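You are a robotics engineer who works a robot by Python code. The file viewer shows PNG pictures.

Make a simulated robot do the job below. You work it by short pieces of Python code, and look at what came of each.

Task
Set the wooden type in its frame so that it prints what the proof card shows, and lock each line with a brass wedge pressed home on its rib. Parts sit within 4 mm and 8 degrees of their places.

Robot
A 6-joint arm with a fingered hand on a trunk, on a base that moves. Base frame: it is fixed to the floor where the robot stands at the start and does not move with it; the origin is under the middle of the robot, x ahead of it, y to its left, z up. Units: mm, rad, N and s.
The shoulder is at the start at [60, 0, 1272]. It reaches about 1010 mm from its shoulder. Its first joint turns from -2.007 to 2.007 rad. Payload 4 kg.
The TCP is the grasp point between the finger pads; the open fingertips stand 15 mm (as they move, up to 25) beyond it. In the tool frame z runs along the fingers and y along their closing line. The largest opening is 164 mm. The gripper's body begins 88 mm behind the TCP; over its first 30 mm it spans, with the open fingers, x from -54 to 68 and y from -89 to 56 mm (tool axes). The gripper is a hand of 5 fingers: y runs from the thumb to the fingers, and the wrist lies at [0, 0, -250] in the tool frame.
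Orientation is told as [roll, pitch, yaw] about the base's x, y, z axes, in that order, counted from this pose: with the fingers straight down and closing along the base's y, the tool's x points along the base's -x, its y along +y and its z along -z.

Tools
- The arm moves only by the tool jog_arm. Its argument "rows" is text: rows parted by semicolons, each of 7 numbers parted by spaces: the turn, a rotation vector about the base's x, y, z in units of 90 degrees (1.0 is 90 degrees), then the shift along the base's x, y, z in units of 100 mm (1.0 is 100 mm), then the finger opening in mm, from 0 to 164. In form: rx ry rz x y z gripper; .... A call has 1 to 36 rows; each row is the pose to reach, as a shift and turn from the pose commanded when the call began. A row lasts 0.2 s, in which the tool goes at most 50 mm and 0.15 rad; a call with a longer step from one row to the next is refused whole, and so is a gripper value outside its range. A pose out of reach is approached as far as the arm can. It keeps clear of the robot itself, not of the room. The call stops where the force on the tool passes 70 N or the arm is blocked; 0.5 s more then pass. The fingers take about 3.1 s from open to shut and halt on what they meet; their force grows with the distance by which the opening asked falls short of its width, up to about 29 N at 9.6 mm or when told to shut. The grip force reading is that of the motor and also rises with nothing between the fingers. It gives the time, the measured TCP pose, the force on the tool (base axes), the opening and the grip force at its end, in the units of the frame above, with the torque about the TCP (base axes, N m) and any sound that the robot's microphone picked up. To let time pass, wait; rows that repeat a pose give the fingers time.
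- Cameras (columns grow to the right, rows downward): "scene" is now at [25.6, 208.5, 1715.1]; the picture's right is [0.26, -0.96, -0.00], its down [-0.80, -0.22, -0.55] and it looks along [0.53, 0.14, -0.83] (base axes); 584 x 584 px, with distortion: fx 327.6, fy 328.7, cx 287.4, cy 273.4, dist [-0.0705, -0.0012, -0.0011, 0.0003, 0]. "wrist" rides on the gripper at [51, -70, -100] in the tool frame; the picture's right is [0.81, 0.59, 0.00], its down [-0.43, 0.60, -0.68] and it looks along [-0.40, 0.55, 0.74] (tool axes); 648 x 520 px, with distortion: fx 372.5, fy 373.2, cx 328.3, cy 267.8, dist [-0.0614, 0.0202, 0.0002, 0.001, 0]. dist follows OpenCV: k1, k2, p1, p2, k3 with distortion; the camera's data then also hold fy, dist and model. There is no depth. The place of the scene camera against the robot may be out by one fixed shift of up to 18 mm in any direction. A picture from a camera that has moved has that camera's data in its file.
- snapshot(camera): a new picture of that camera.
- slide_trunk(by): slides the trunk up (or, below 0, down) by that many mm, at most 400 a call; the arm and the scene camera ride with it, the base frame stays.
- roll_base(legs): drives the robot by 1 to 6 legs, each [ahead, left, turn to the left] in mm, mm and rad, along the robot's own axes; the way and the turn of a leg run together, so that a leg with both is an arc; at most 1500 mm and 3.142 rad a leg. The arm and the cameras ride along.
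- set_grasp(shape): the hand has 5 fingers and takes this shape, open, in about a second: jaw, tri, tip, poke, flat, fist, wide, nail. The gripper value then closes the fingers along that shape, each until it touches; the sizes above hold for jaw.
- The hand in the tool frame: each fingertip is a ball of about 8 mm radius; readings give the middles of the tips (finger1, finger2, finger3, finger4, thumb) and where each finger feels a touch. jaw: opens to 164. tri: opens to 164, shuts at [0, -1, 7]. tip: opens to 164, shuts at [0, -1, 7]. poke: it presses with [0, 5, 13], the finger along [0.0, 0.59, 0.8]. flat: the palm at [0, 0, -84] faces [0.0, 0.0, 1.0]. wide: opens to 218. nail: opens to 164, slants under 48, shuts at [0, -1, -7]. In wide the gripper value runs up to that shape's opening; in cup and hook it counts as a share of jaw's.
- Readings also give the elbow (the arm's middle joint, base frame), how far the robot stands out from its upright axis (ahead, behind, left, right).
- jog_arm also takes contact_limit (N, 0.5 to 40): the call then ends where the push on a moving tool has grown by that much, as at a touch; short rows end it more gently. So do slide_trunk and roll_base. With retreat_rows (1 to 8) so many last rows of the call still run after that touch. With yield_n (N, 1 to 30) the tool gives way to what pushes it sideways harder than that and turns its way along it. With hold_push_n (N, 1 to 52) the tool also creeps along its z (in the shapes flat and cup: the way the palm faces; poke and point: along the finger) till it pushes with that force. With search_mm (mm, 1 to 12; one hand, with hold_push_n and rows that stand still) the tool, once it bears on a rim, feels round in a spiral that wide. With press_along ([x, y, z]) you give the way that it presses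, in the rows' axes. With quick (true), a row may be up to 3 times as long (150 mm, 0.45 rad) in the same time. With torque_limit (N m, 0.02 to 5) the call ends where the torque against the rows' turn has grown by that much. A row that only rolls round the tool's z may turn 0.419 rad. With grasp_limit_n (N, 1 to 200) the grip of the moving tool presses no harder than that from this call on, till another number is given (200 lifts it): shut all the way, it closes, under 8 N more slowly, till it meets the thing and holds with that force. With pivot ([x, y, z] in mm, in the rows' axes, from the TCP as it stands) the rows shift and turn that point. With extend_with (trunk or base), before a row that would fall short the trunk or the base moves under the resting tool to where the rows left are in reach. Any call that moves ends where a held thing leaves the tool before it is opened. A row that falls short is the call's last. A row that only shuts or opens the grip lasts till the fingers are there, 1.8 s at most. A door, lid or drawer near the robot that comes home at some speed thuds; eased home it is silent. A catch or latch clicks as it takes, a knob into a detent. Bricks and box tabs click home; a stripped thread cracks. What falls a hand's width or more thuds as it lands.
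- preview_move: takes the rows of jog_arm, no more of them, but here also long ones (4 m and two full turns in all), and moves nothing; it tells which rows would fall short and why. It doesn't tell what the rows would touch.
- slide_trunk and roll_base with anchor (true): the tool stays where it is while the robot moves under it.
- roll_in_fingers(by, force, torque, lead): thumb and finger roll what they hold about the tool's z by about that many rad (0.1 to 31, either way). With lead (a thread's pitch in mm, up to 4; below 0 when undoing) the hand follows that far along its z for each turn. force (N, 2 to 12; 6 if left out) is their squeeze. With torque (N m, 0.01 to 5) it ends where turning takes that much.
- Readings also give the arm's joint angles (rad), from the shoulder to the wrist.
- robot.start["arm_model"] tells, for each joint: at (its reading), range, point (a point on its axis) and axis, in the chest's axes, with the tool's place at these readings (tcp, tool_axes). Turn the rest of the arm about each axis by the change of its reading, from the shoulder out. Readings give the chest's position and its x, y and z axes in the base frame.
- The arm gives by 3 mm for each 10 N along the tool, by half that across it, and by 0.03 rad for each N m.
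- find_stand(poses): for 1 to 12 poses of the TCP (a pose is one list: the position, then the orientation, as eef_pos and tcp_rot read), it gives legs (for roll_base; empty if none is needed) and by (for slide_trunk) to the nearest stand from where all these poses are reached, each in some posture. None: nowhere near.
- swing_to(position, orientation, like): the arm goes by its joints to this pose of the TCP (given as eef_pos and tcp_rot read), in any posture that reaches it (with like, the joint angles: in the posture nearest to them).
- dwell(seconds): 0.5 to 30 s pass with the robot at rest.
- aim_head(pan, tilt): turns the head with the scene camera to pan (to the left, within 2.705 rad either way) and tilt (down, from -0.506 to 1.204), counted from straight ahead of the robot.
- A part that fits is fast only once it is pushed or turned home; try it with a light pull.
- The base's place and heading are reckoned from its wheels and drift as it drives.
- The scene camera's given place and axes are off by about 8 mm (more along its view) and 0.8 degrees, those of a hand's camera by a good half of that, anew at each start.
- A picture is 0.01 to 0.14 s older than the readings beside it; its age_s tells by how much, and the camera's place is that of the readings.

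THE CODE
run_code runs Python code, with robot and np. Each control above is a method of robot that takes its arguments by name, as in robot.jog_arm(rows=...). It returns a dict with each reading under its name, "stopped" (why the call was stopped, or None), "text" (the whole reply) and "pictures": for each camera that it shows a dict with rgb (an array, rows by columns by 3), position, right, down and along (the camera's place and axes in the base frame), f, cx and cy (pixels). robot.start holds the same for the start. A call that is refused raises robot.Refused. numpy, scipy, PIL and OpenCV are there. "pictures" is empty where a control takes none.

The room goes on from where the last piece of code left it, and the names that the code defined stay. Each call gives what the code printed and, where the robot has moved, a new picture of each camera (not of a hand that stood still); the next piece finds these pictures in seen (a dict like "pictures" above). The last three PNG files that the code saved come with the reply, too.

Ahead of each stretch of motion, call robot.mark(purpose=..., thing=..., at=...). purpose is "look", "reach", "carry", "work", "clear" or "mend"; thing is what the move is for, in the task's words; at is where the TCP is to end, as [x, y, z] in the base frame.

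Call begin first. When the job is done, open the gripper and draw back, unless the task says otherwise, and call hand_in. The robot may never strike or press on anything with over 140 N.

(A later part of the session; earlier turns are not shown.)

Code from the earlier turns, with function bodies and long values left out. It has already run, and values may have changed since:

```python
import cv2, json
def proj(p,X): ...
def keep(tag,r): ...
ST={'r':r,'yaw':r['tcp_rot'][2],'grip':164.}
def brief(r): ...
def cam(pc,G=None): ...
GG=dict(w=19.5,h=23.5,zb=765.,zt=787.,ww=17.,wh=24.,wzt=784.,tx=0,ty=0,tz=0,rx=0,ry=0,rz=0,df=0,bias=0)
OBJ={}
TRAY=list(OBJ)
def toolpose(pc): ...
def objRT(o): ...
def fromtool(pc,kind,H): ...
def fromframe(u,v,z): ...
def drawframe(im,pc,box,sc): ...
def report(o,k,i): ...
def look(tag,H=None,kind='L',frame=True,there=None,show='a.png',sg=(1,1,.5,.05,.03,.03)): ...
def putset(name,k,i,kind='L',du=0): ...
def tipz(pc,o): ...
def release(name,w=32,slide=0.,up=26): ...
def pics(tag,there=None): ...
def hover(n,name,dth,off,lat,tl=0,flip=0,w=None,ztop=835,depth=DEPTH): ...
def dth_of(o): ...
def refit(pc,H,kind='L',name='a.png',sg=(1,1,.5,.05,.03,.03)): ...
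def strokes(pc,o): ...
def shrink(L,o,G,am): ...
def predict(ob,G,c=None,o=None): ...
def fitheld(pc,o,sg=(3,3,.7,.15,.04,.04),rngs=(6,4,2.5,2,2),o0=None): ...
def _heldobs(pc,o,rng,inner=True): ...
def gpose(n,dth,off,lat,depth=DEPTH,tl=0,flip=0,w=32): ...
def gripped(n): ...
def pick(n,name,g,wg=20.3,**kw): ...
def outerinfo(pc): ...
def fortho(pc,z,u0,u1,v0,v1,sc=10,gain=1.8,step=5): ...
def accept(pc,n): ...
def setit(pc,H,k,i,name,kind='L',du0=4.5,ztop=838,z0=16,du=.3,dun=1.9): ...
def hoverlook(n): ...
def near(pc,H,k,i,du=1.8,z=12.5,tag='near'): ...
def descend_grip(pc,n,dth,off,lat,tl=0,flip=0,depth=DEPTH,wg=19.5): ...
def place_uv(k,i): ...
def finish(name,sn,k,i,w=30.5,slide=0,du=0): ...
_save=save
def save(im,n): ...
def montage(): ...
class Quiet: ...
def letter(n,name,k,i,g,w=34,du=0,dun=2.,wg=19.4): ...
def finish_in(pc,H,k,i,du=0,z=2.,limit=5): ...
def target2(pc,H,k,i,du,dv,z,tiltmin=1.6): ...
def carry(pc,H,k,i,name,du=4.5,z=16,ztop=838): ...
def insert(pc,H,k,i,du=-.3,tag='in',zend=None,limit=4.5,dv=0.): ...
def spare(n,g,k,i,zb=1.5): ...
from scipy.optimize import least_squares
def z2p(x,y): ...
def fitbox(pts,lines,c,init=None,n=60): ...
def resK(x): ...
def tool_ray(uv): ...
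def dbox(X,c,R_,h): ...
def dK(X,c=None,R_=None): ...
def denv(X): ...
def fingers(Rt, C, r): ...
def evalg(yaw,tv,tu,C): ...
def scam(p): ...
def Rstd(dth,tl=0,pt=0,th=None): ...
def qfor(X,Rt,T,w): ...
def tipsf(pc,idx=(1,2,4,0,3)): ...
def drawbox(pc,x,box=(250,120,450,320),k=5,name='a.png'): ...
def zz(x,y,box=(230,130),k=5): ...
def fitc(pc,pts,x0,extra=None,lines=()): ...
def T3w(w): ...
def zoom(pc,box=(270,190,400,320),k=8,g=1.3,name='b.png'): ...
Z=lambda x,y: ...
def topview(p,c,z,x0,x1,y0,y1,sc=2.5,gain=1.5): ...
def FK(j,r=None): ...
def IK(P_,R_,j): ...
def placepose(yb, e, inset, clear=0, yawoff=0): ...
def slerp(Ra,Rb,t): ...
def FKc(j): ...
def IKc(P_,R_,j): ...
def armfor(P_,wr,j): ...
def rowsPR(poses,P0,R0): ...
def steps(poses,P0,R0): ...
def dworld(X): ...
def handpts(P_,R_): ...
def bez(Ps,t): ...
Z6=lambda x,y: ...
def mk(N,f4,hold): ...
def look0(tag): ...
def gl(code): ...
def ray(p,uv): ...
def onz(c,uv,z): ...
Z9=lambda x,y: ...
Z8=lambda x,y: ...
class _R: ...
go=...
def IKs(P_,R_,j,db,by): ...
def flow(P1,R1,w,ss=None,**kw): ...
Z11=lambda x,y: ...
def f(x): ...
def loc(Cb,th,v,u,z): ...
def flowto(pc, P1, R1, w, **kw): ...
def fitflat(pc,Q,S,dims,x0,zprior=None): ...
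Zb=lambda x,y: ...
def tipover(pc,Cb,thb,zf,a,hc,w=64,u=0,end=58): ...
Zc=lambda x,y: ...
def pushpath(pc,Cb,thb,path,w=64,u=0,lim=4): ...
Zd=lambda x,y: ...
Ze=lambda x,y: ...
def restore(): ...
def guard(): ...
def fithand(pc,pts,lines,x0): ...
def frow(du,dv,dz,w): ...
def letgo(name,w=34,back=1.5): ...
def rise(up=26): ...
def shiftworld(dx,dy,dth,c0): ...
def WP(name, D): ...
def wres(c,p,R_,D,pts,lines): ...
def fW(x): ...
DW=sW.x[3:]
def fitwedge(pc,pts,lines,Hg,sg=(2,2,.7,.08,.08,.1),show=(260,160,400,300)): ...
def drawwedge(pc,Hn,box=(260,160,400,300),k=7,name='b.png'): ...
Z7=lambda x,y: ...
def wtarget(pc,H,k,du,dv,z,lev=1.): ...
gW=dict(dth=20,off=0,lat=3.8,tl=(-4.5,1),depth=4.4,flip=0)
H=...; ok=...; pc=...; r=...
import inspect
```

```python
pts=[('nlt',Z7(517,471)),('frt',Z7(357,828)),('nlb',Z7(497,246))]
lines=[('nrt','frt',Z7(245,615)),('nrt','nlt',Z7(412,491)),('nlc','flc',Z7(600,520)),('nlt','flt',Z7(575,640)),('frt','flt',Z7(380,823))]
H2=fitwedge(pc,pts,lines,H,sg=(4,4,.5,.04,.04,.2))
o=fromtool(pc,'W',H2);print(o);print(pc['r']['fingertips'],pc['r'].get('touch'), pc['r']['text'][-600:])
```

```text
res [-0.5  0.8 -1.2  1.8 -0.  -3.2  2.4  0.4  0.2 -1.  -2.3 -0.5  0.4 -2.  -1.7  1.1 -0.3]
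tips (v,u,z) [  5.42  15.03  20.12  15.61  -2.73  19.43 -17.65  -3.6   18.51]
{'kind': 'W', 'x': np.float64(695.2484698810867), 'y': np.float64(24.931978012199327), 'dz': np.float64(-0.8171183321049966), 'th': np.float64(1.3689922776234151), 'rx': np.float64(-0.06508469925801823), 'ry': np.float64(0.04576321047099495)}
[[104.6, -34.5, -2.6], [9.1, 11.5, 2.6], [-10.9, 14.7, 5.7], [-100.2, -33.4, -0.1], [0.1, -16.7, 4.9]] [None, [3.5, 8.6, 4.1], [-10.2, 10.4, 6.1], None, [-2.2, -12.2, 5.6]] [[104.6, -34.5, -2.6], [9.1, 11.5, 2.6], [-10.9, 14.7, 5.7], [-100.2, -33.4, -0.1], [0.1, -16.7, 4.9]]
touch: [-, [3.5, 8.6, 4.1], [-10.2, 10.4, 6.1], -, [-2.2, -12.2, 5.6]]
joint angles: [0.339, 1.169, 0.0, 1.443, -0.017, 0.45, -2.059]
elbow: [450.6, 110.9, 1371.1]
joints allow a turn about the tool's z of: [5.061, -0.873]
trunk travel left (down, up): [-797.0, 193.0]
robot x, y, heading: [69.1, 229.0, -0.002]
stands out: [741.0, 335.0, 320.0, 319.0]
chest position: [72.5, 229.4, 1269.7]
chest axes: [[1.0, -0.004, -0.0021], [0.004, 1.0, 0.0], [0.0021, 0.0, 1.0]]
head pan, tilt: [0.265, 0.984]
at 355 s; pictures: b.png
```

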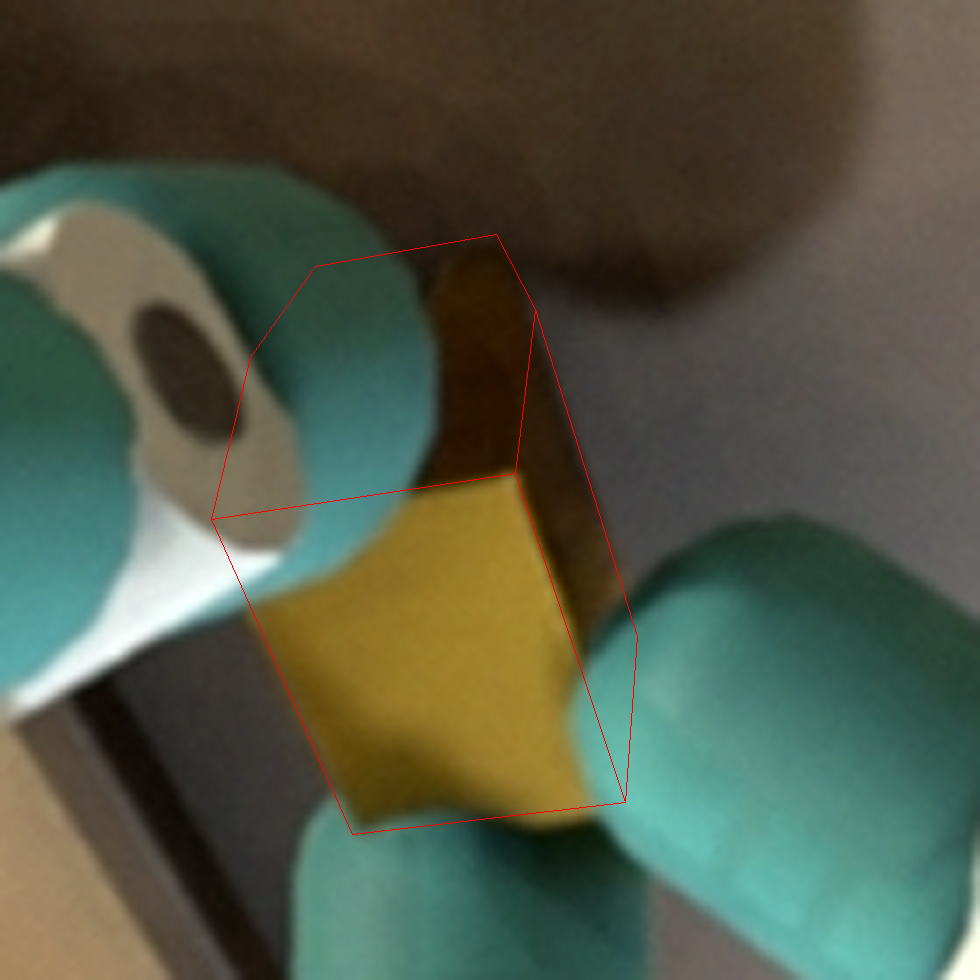

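```python
p=ST['r']['eef_pos']
robot.mark(purpose='reach',thing='brass wedge',at=[round(p[0]),round(p[1]),round(p[2]-3)])
r=robot.jog_arm(rows='0 0 0 0 0 0 28; 0 0 0 0.003 0 -0.015 28; 0 0 0 0.005 0 -0.032 28',contact_limit=4);brief(r)
if not r['stopped']:
    r=robot.jog_arm(rows='0 0 0 0 0 0 17');ST['grip']=17;ST['r']=r;keep('W2 grip2',r);brief(r)
print(r['fingertips'],r['touch'])
pc,obs=look('W2 grip2',frame=False)
zoom(pc,(260,160,400,300),7,1.8,'a.png')
```

```text
t 356.0 pos [693.8, 26.5, 787.3] rot [-0.044, -0.063, 0.163] F [-0.5, -0.8, 0.5] w 26.7 gf 0.0 stop None
    touch: [-, -, [-8.9, 10.7, 6.2], -, [-1.8, -13.3, 5.5]]
    joints allow a turn about the tool's z of: [5.061, -0.873]
t 357.1 pos [693.9, 26.6, 786.9] rot [-0.044, -0.063, 0.164] F [-0.4, 0.9, -0.3] w 25.9 gf 19.7 stop None
    mean force: [0.16, 0.01, 0.04]
    touch: [-, [2.9, 8.1, 4.3], [-9.4, 11.2, 5.7], -, [-1.7, -11.9, 3.7]]
    joints allow a turn about the tool's z of: [5.061, -0.873]
[[99.8, -32.7, -0.4], [7.8, 9.9, 3.1], [-11.2, 16.2, 6.1], [-99.7, -33.0, 0.5], [0.3, -16.2, 4.0]] [None, [2.9, 8.1, 4.3], [-9.4, 11.2, 5.7], None, [-1.7, -11.9, 3.7]]
Traceback (most recent call last):
  File "code186", line 7, in <module>
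    pc,obs=look('W2 grip2',frame=False)
           ~~~~^^^^^^^^^^^^^^^^^^^^^^^^
  File "code33", line 9, in look
    obs,sd=BA([pc],[],[],rngs=(5,3,2),quiet=True);print('e',pc['e'][:3],pc['e'][3:]*1000,'tool',toolpose(pc)[0],yawof(toolpose(pc)[1])*1000,'sd',np.array([sd[('p',id(pc),j)] for j in range(3)]))
           ~~^^^^^^^^^^^^^^^^^^^^^^^^^^^^^^^^^^^^
  File "code27", line 10, in BA
    m,n,sd=solve(obs,GG,GF+FF if gf is None else gf,list(OBJ) if of is None else of,P,hub=rng/4)
           ~~~~~^^^^^^^^^^^^^^^^^^^^^^^^^^^^^^^^^^^^^^^^^^^^^^^^^^^^^^^^^^^^^^^^^^^^^^^^^^^^^^^^
ValueError: need at least one array to concatenate
at 357 s; pictures: scene, wrist
```

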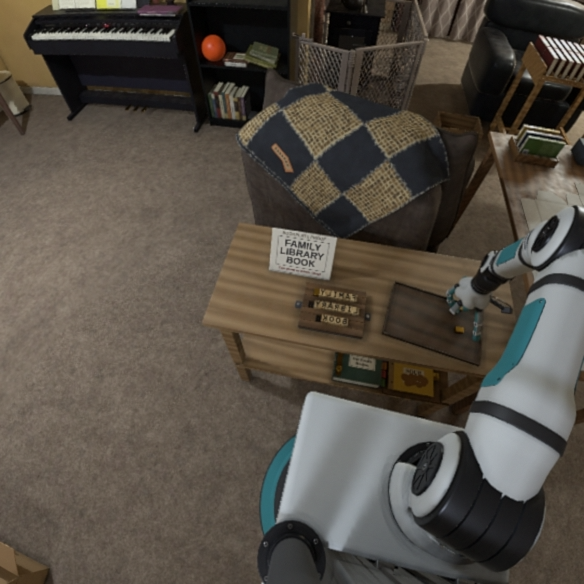

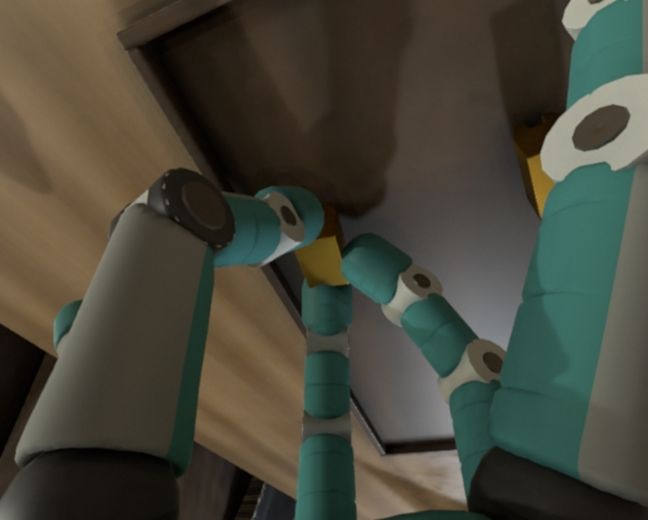

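```python
pc=look0('W2 grip2')
zoom(pc,(260,160,400,300),7,1.8,'a.png')
```

```text
at 357 s; pictures: a.png
```

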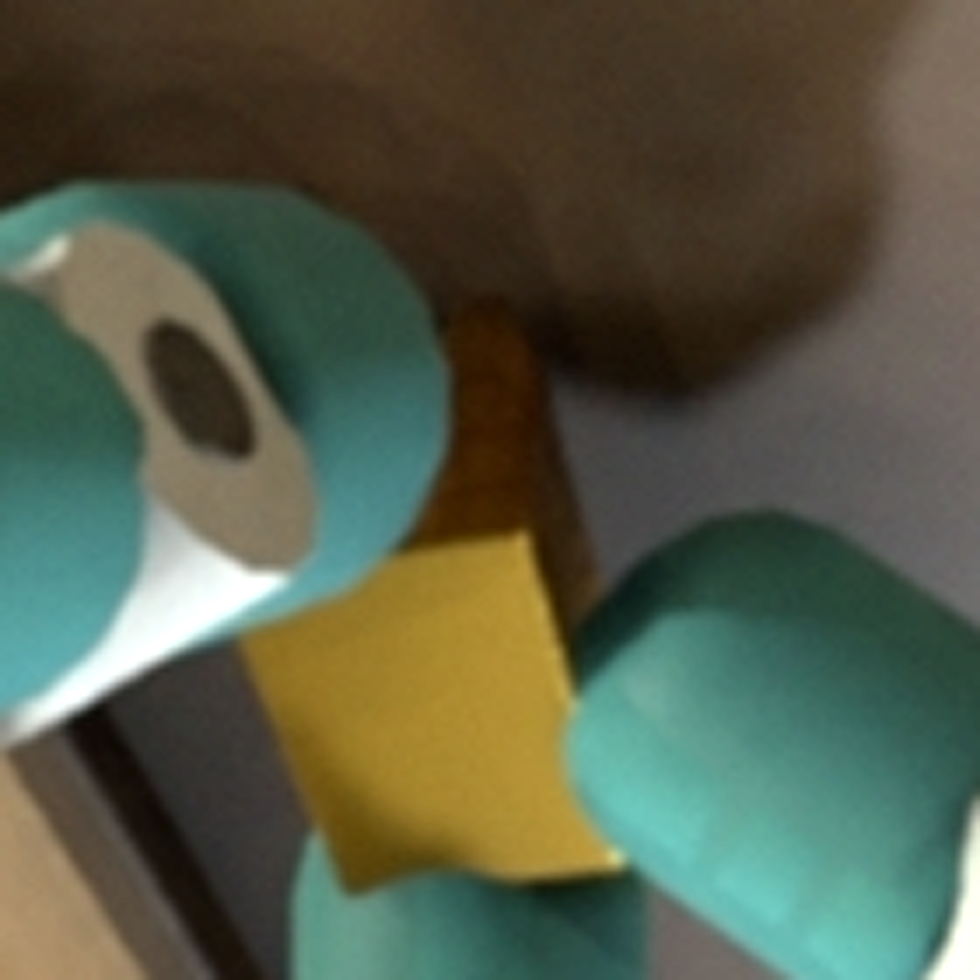

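```python
pts=[('nlt',Z7(527,533)),('frt',Z7(350,893)),('nlb',Z7(512,297)),('flt',Z7(632,868))]
lines=[('nrt','frt',Z7(240,640)),('nrt','nlt',Z7(400,551)),('nlc','flc',Z7(588,540)),('nlt','flt',Z7(577,690))]
P_,R_=toolpose(pc)
o=dict(kind='W',x=695.5,y=25.,dz=0,th=1.37,rx=0,ry=0);p_,r_=objRT(o);Hg=(R_.T@(p_-P_),R_.T@r_)
H=fitwedge(pc,pts,lines,Hg,sg=(4,4,1.5,.06,.06,.2))
o=fromtool(pc,'W',H);print(o)
```

```text
res [ 0.   0.2  0.1  1.  -1.2 -0.6 -1.1  0.2  1.2  0.1  1.8 -0.7  0.5  0.8 -0.5 -0.7  0.6 -0.1]
tips (v,u,z) [  2.8   13.04  16.39  15.8   -2.43  15.27 -18.6   -3.71  16.58]
{'kind': 'W', 'x': np.float64(697.3228502759061), 'y': np.float64(28.26696953578688), 'dz': np.float64(-0.7082000049257431), 'th': np.float64(1.3470233228032489), 'rx': np.float64(-0.03868878616122382), 'ry': np.float64(0.034328574937832146)}
at 357 s; pictures: b.png
```

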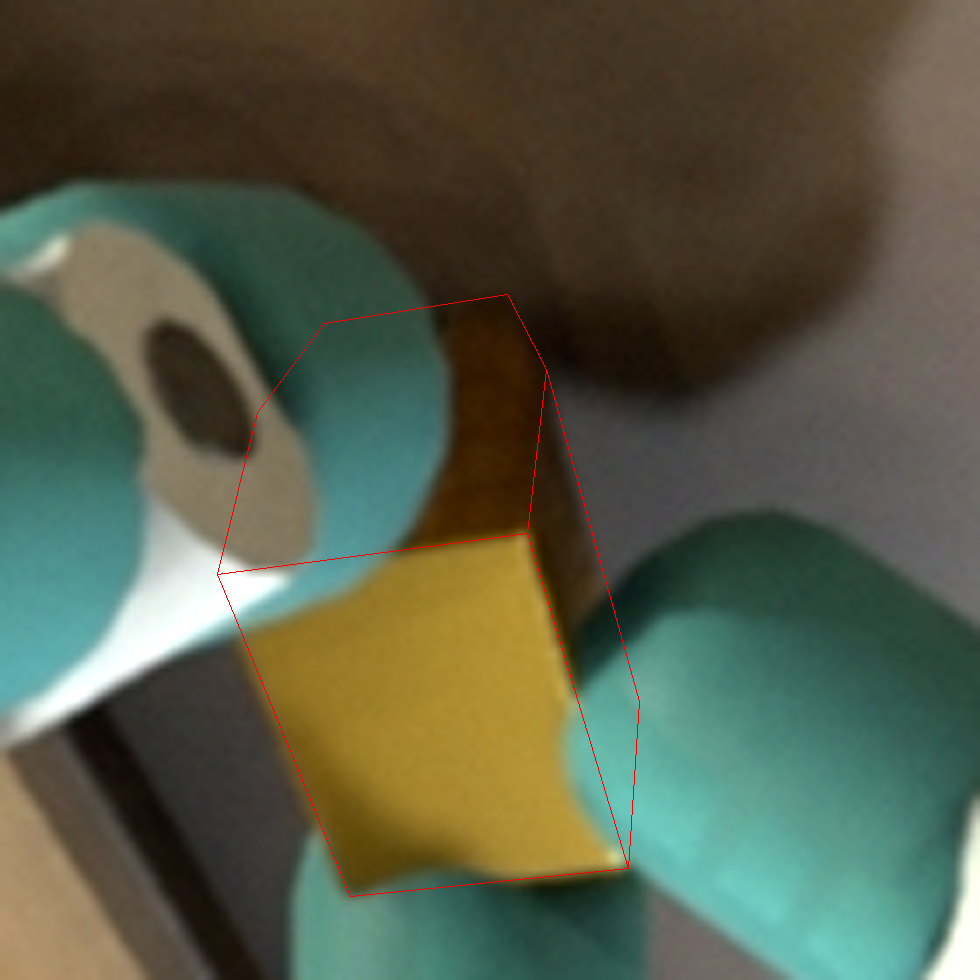

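```python
if 'W2' in TRAY: TRAY.remove('W2')
r=carry(pc,H,1,7,'brass wedge',du=3.5,ztop=838,z=17)
print(r['touch'])
pc,obs=look('W2 over')
zoom(pc,(260,160,400,300),7,1.8,'a.png');drawwedge(pc,H)
```

```text
t 361.5 pos [584.8, 495.7, 808.7] rot [-0.014, -0.102, -1.098] F [0.4, 0.1, -1.0] w 25.8 gf 26.2 stop None
    touch: [-, [1.4, 8.0, 4.1], [-9.5, 11.5, 4.4], -, [-2.4, -10.6, 4.7]]
    joints allow a turn about the tool's z of: [2.618, -3.316]
   aim [590.09 497.14 808.46] [  -15.99  -101.67 -1096.4 ] tips [[89.7, -29.1, 4.5], [7.1, 9.8, 3.1], [-10.5, 16.7, 4.9], [0.3, -16.2, 4.0]]
[None, [1.4, 8.0, 4.1], [-9.5, 11.5, 4.4], None, [-2.4, -10.6, 4.7]]
e [-0.64 -0.48  0.59] [-0.14  0.06  0.18] tool [585.48 495.3  808.67] [  -14.01  -100.83 -1097.28] sd [0.6  0.22 0.52]
at 362 s; pictures: scene, wrist, a.png, b.png
```

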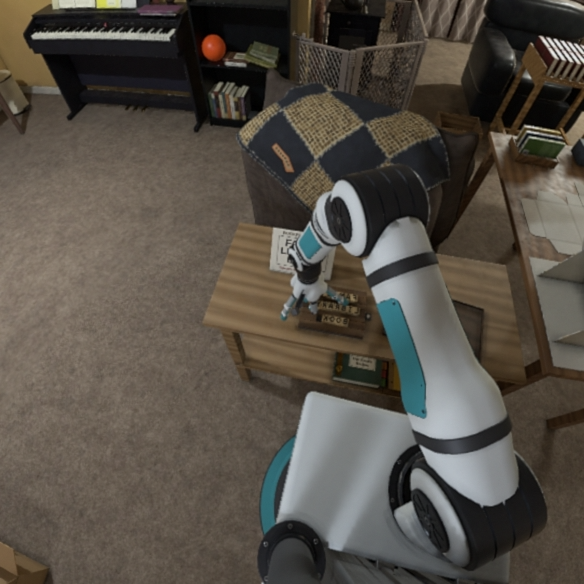

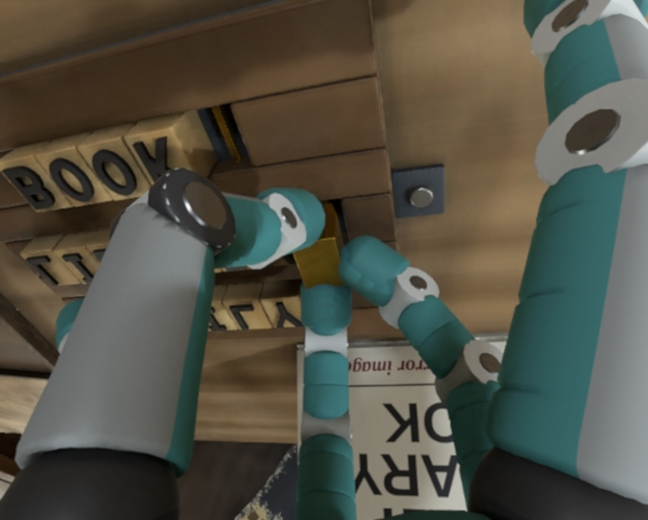

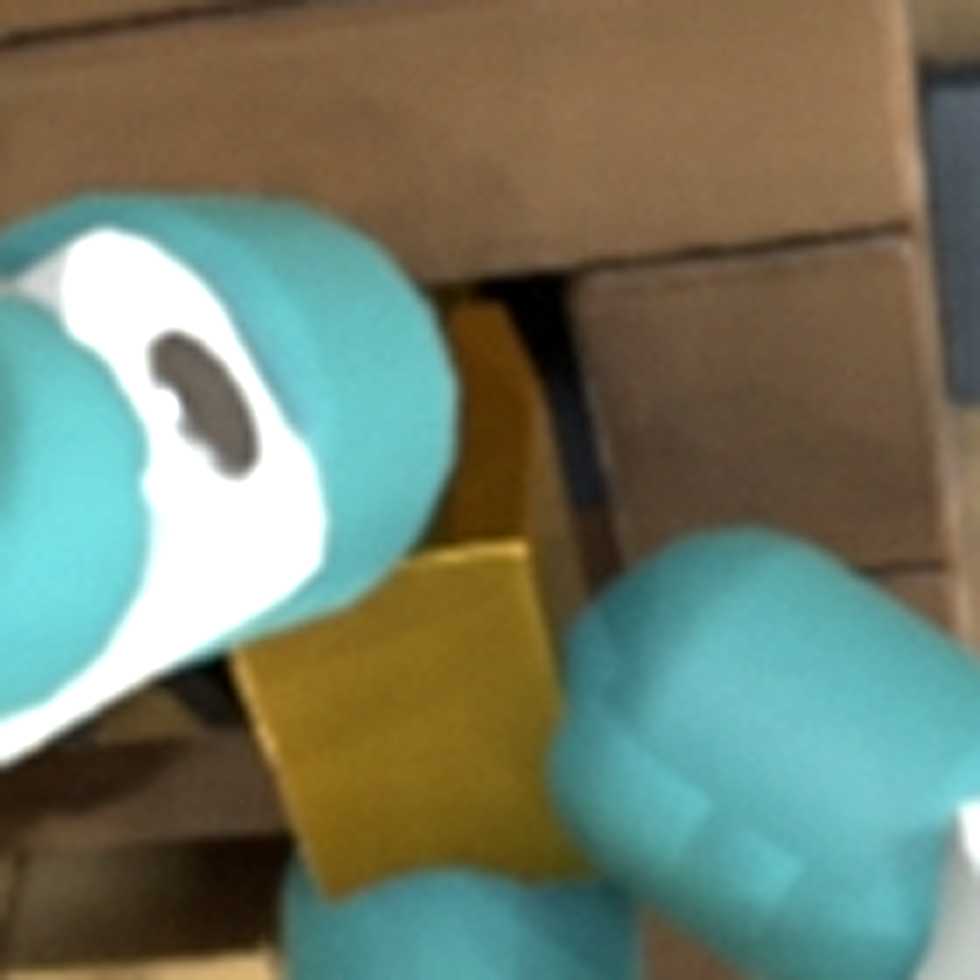

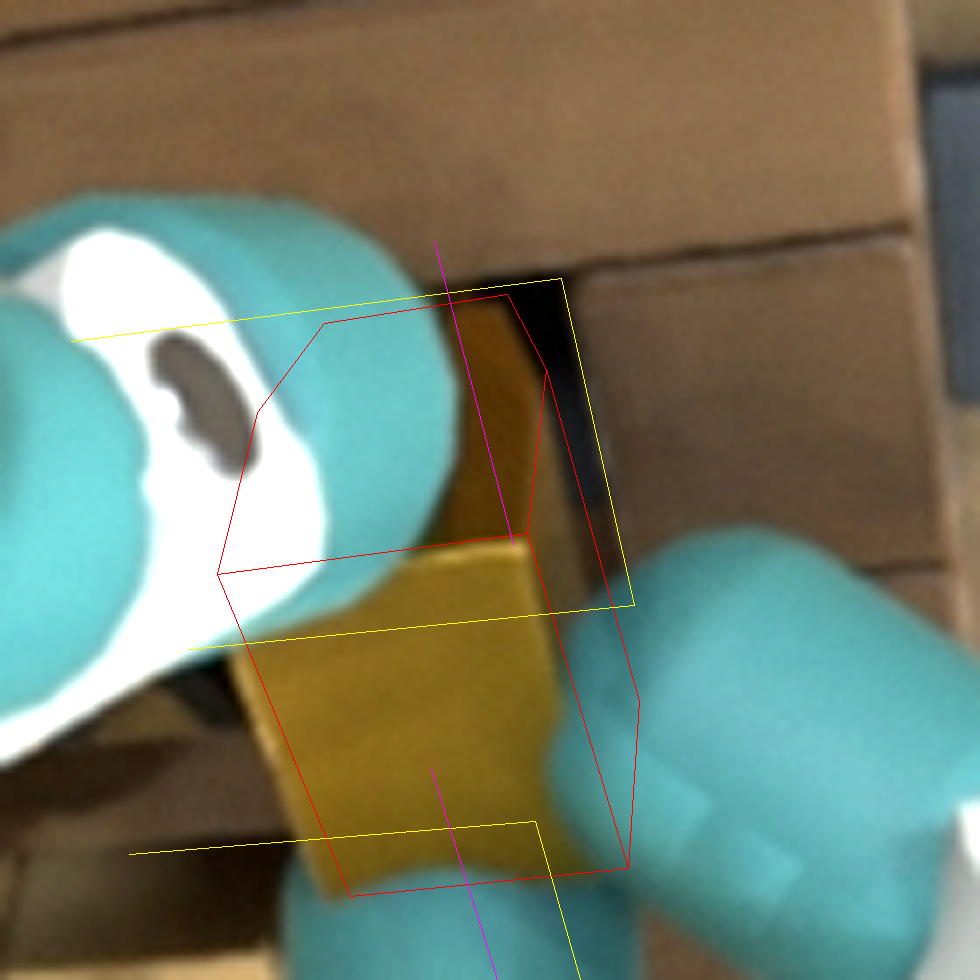

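```python
print({k:round(float(v),2) for k,v in GG.items()})
pts=[('nlt',Z7(525,542)),('frt',Z7(326,900)),('nlb',Z7(502,305))]
lines=[('nrt','frt',Z7(232,655)),('nrt','nlt',Z7(405,558)),('nlc','flc',Z7(583,560)),('nlt','flt',Z7(558,680)),('frt','flt',Z7(560,880))]
H=fitwedge(pc,pts,lines,H)
o=fromtool(pc,'W',H);report(o,1,7)
box=(130,50,470,350)
im=np.clip(cv2.resize(pc['p']['rgb'][box[1]:box[3],box[0]:box[2]],None,fx=3.5,fy=3.5,interpolation=cv2.INTER_CUBIC)*1.6,0,255).astype(np.uint8)
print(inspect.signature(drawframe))
_save(drawframe(im.copy(),pc,box,3.5),'c.png')
```

```text
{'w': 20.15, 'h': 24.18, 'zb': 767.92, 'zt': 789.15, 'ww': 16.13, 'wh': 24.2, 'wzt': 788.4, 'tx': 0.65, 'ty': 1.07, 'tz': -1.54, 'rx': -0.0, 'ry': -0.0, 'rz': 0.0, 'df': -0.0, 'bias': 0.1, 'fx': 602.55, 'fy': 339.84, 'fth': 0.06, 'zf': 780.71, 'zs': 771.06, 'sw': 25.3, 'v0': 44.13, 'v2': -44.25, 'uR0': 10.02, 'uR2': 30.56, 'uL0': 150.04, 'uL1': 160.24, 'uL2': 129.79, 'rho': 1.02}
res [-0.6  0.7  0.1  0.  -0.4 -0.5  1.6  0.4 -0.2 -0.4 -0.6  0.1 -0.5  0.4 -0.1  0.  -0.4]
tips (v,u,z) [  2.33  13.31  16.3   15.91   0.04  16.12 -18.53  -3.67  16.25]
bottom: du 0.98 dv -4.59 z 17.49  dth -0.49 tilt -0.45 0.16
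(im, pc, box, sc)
at 362 s; pictures: b.png, c.png
```

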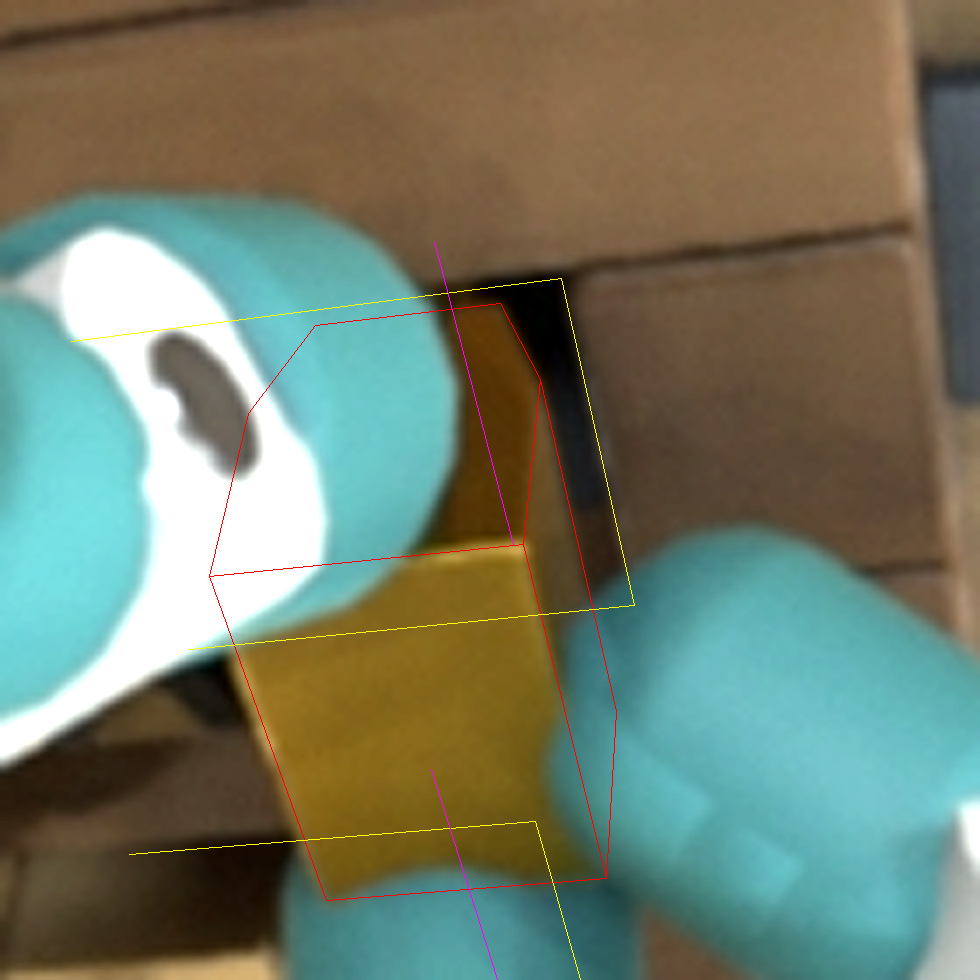

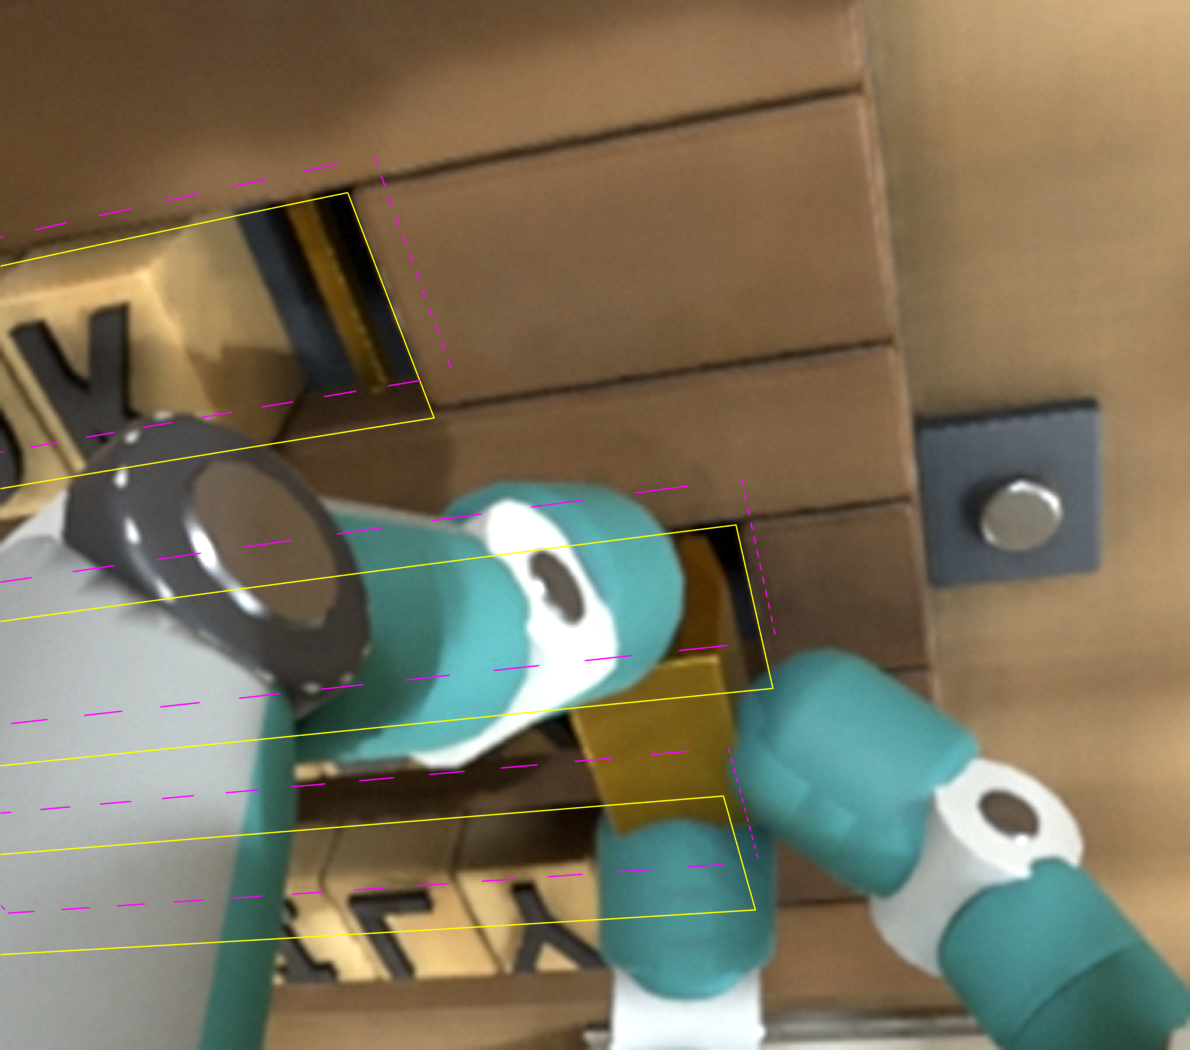

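```python
from scipy.ndimage import map_coordinates,gaussian_filter
def seamfit(pc,segs=None,name='c.png',box=(130,50,470,350)):
    g=gaussian_filter(pc['p']['rgb'].astype(float).mean(2),.5);rgb=pc['p']['rgb'].astype(float)
    c=cam(pc);found=[]
    for vc,uL in ((GG['v0'],GG['uL0']),(0,GG['uL1']),(GG['v2'],GG['uL2'])):
        for s in (-1,1):
            for u in np.arange(uL+3,181,2.):
                X=fromframe(u,vc+s*12.65,9.65);X2=fromframe(u+1,vc+s*12.65,9.65)
                a,b=proj(c,np.array([X,X2]));t=(b-a)/np.linalg.norm(b-a);n=np.array([-t[1],t[0]])
                if not(8<a[0]<640 and 8<a[1]<512): continue
                ss=np.arange(-6,6.01,.25);Q=a+ss[:,None]*n
                pr=np.mean([map_coordinates(g,[(Q+d*t)[:,1],(Q+d*t)[:,0]],order=1) for d in(-1,0,1)],0)
                col=np.array([map_coordinates(rgb[...,k],[Q[:,1],Q[:,0]],order=1) for k in range(3)])
                if not np.all((col[0]>col[1])&(col[1]>col[2]*1.05)): continue
                j=int(np.argmin(pr))
                if j<8 or j>len(ss)-9 or pr[j]>.75*min(pr[j-8],pr[j+8]): continue
                found.append((X,X2,a+ss[j]*n))
    uobs=segs or []
    e0=pc['e'].copy()
    def f(x):
        pc['e']=e0+x*[1,1,1,.001,.001,.001];c=cam(pc);out=[]
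        for X,X2,uv in found+uobs:
            a,b=proj(c,np.array([X,X2]));t=(b-a)/np.linalg.norm(b-a);out.append((t[0]*(uv-a)[1]-t[1]*(uv-a)[0])/.8)
        return np.r_[out,x/[1.5,.3,.8,1.5,1.5,1.5]]
    s_=least_squares(f,np.zeros(6),loss='soft_l1');res=f(s_.x)
    print(len(found),'shift',s_.x.round(2),'rms',np.sqrt(np.mean(res[:-6]**2))*.8,'tool',toolpose(pc)[0])
    im=np.clip(cv2.resize(pc['p']['rgb'][box[1]:box[3],box[0]:box[2]],None,fx=3.5,fy=3.5,interpolation=cv2.INTER_CUBIC)*1.6,0,255).astype(np.uint8)
    for X,X2,uv in found: cv2.circle(im,tuple(((uv-box[:2]+.5)*3.5).astype(int)),2,(0,255,0),-1)
    _save(drawframe(im,pc,box,3.5),name)
seamfit(pc)
o=fromtool(pc,'W',H);report(o,1,7);drawwedge(pc,H)
```

```text
59 shift [ 0.11  0.    1.07 -0.28  0.46  0.36] rms 0.46664811920888705 tool [585.59 495.3  809.74]
bottom: du 0.97 dv -4.49 z 18.56  dth -0.47 tilt -0.47 0.19
at 362 s; pictures: c.png, b.png
```

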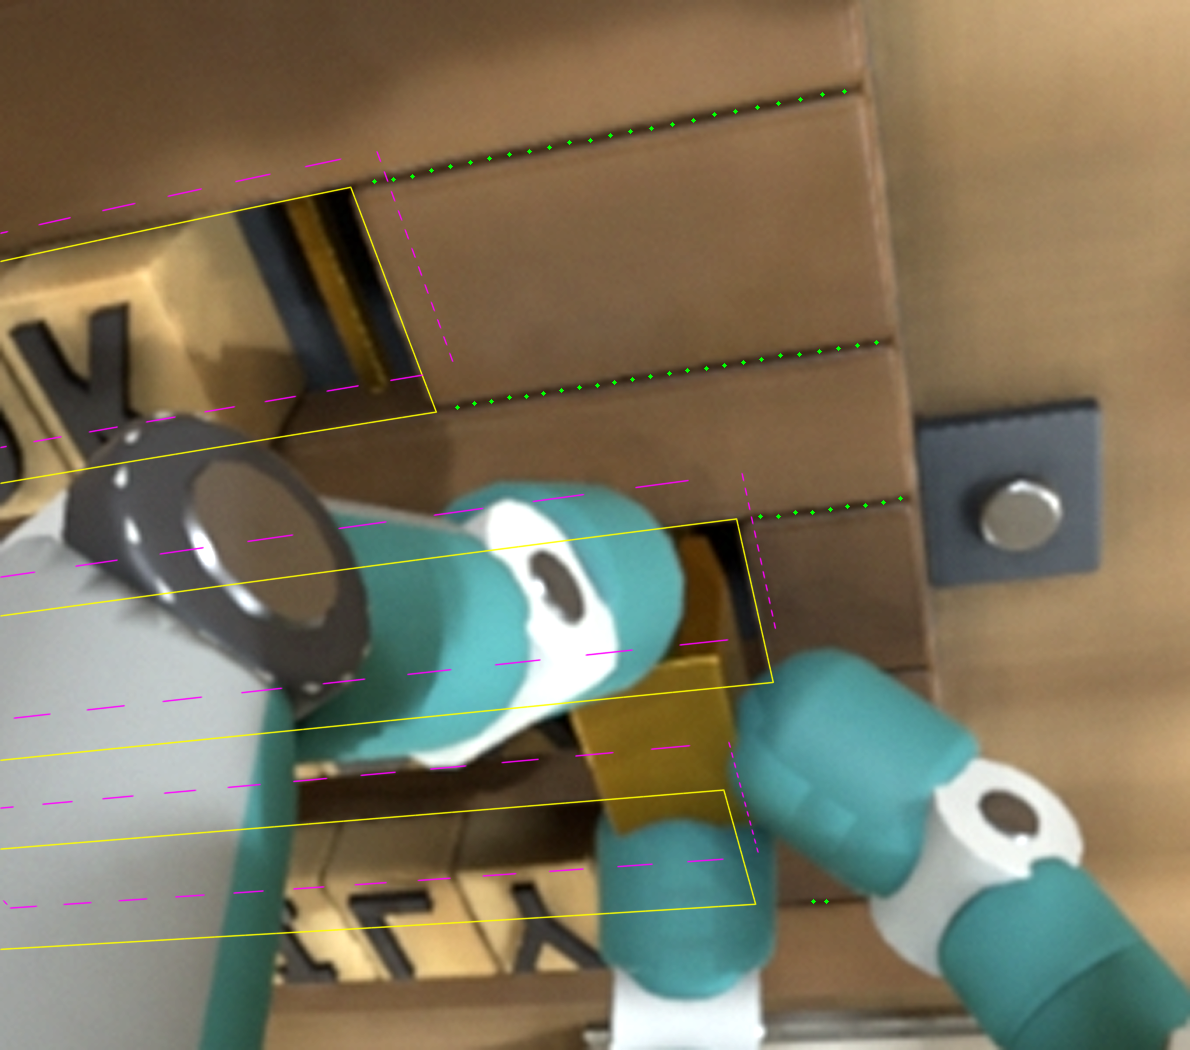

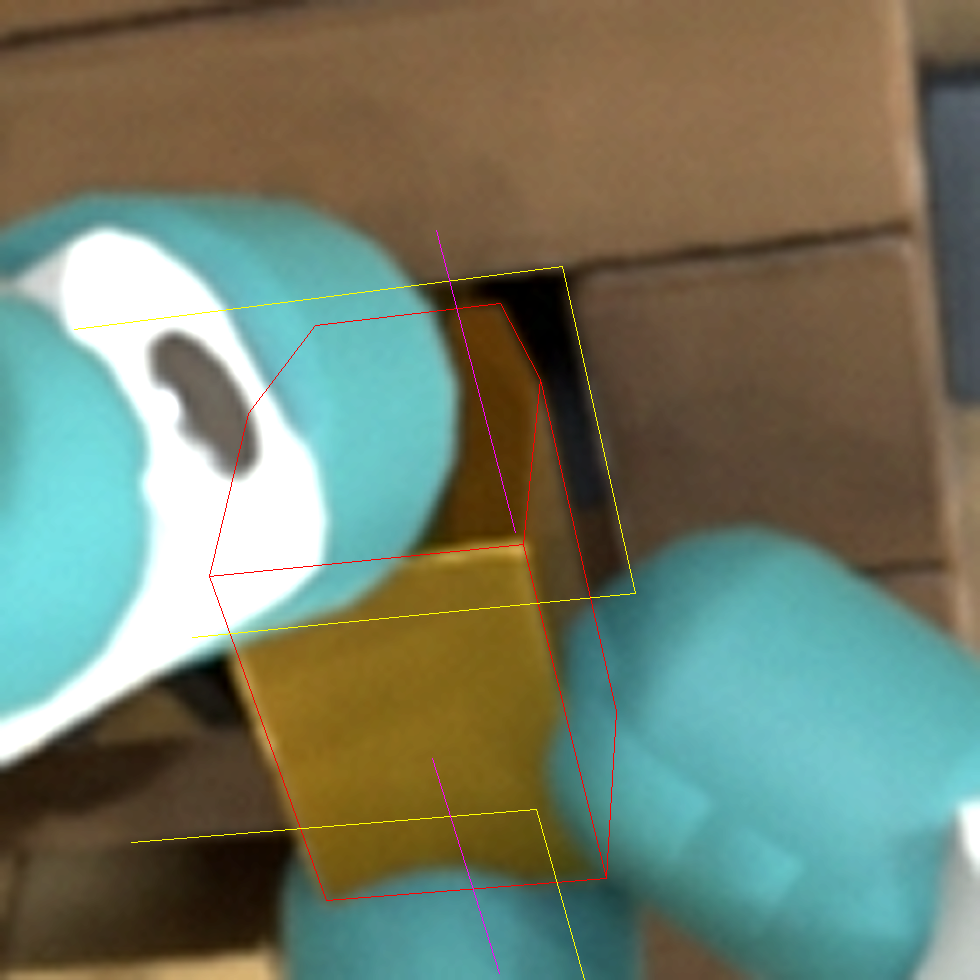

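```python
q0,q1=wtarget(pc,H,1,.5,.15,12.4,.85)
m=q1.copy();m[2]=(q0[2]+q1[2])/2+.8
r=go([m,q1],q0,'W2 low',contact_limit=3)
pc,obs=look('W2 low');seamfit(pc)
o=fromtool(pc,'W',H);report(o,1,7);drawwedge(pc,H);zoom(pc,(260,160,400,300),7,1.8,'a.png')
```

```text
t 362.4 pos [591.7, 495.5, 801.6] rot [-0.009, -0.107, -1.091] F [-0.1, -0.3, -0.2] w 25.5 gf 26.4 stop None
    touch: [-, [3.0, 7.9, 3.6], [-9.4, 10.5, 4.8], -, [-2.0, -12.6, 4.0]]
    joints allow a turn about the tool's z of: [2.618, -3.316]
   aim [590.17 494.91 803.59] [   -8.86   -96.   -1089.2 ] tips [[89.7, -29.1, 4.5], [7.1, 9.8, 3.1], [-10.5, 16.7, 4.9], [0.3, -16.2, 4.0]]
e [-0.   -0.37 -0.47] [-0.05  0.01  0.04] tool [591.74 495.26 802.29] [   -8.79  -104.65 -1088.35] sd [0.6  0.23 0.51]
45 shift [ 0.61  0.    1.37 -0.42  0.15  0.97] rms 0.31477624543457805 tool [592.35 495.26 803.66]
bottom: du 0.57 dv 2.42 z 12.51  dth 0.10 tilt -0.53 -0.20
at 362 s; pictures: scene, wrist, c.png, b.png, a.png
```

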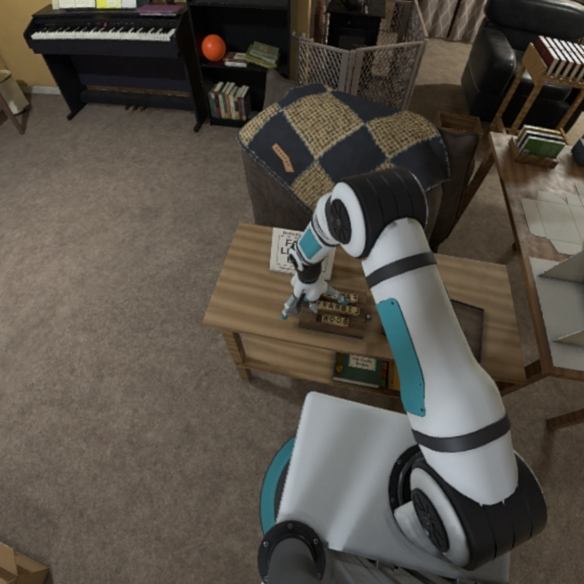

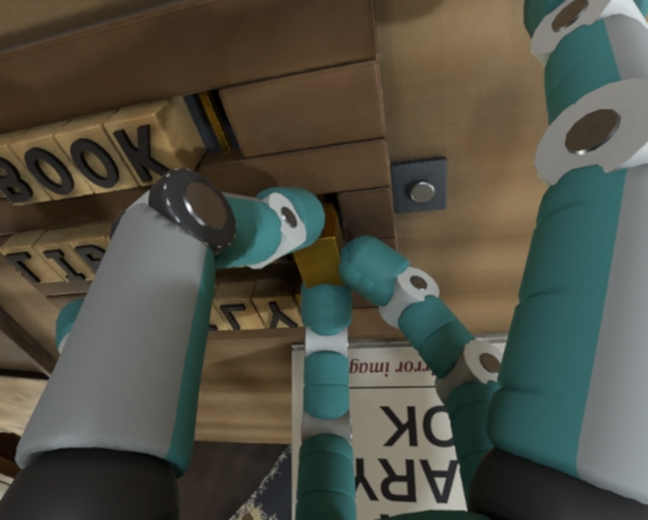

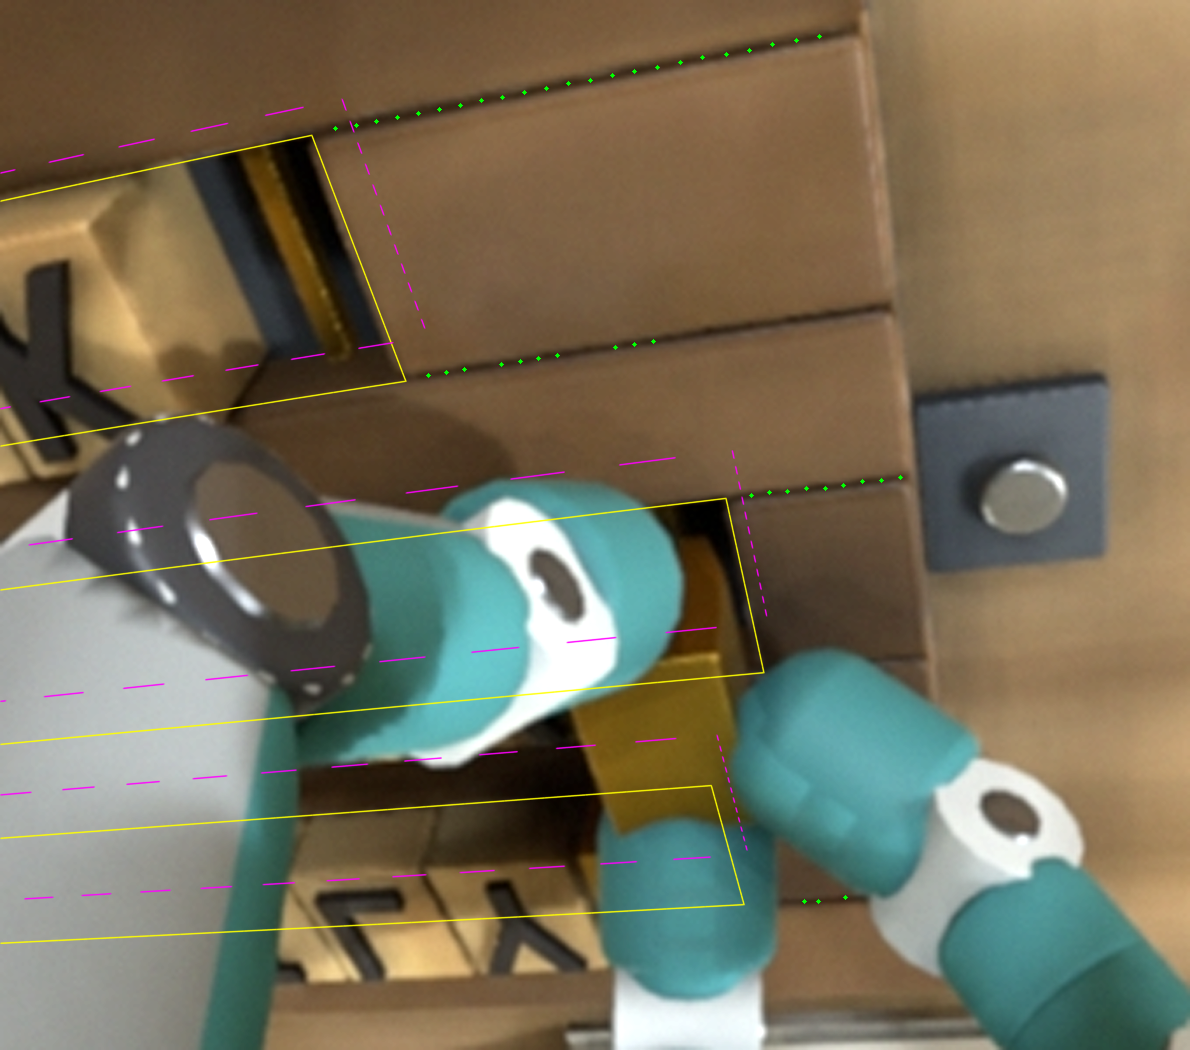

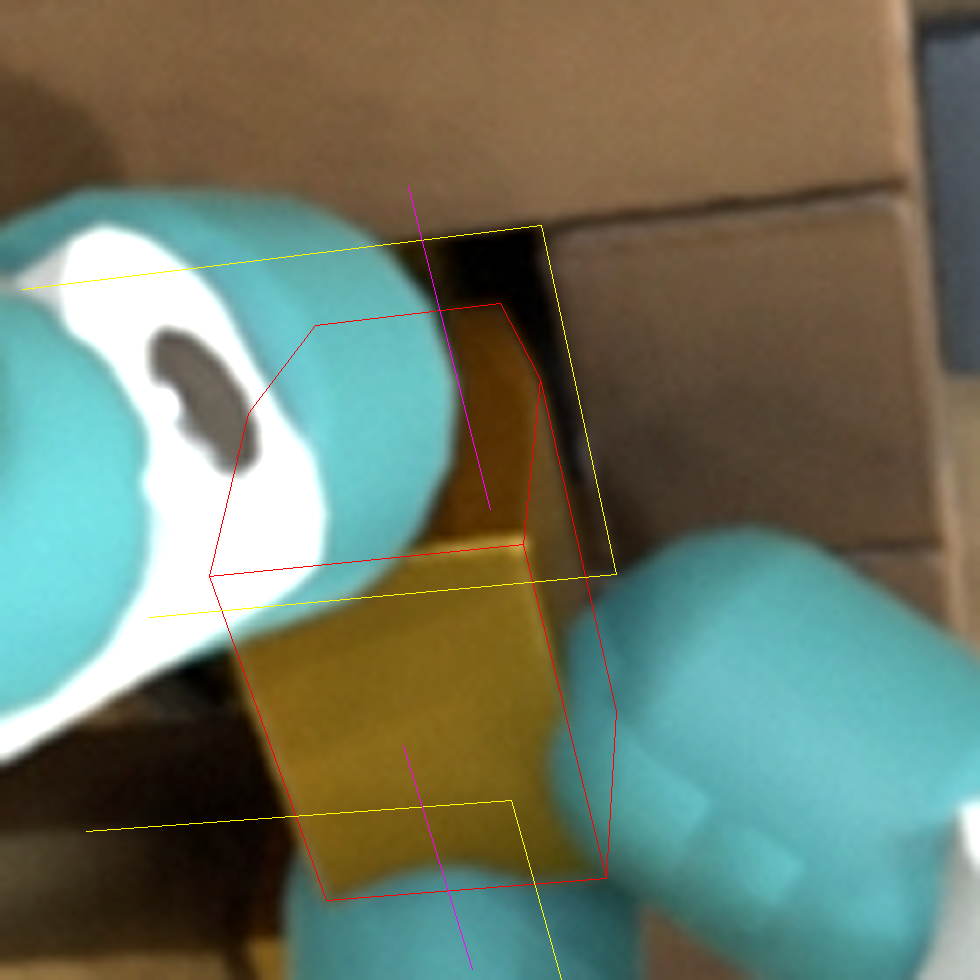

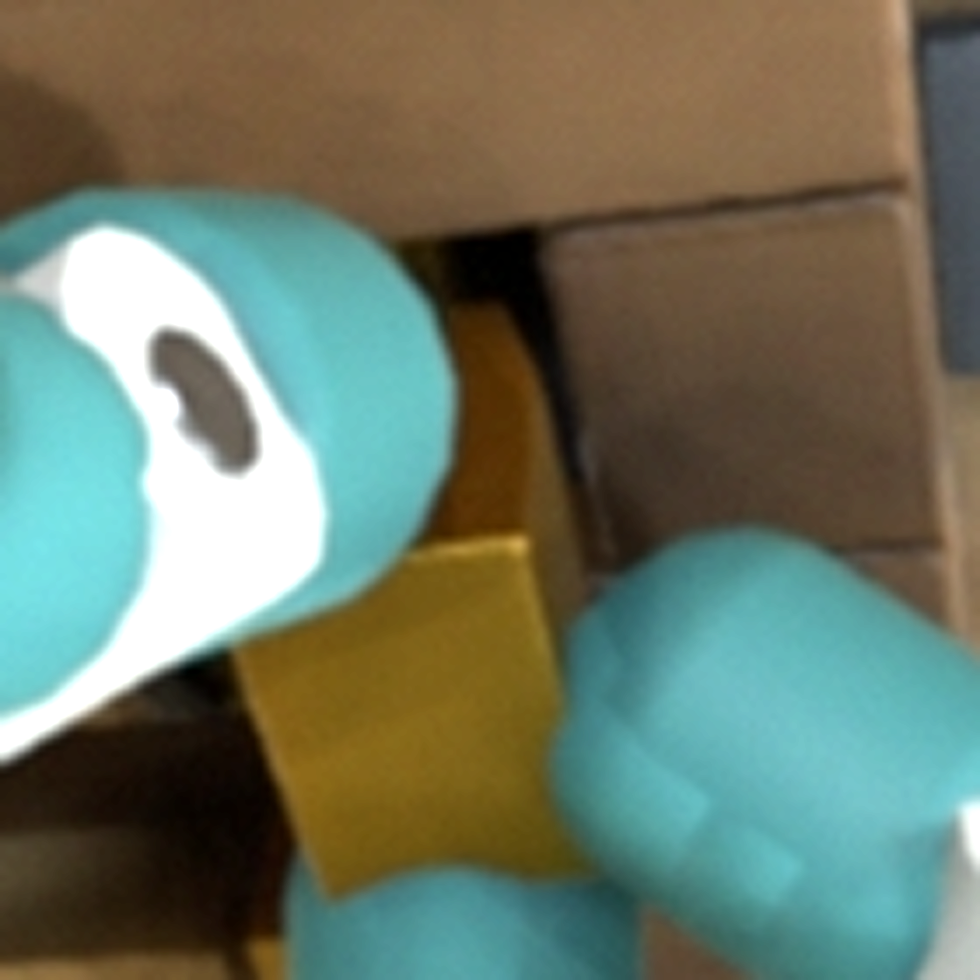

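```python
r=robot.jog_arm(rows='; '.join([frow(0,-1.7,-.3,17),frow(-.1,-2.4,-1.3,17)]),contact_limit=3);ST['r']=r;keep('W2 low2',r);brief(r)
pc,obs=look('W2 low2');seamfit(pc)
o=fromtool(pc,'W',H);report(o,1,7);drawwedge(pc,H)
```

```text
t 363.3 pos [589.2, 495.8, 801.1] rot [-0.009, -0.107, -1.091] F [-0.5, -0.6, -0.6] w 25.3 gf 26.2 stop None
    touch: [-, [2.2, 8.3, 3.6], [-8.6, 10.9, 4.9], -, [-2.6, -11.6, 3.7]]
    joints allow a turn about the tool's z of: [2.618, -3.316]
e [-0.8  -0.29  0.14] [ 0.01 -0.01 -0.03] tool [590.   496.14 800.93] [   -7.1   -104.82 -1087.99] sd [0.6  0.3  0.55]
55 shift [-0.52 -0.    1.08 -0.12  0.37 -0.  ] rms 0.44332388898415714 tool [589.48 496.14 802.01]
bottom: du 1.62 dv -0.37 z 10.87  dth 0.08 tilt -0.48 -0.27
at 363 s; pictures: scene, wrist, c.png, b.png
```

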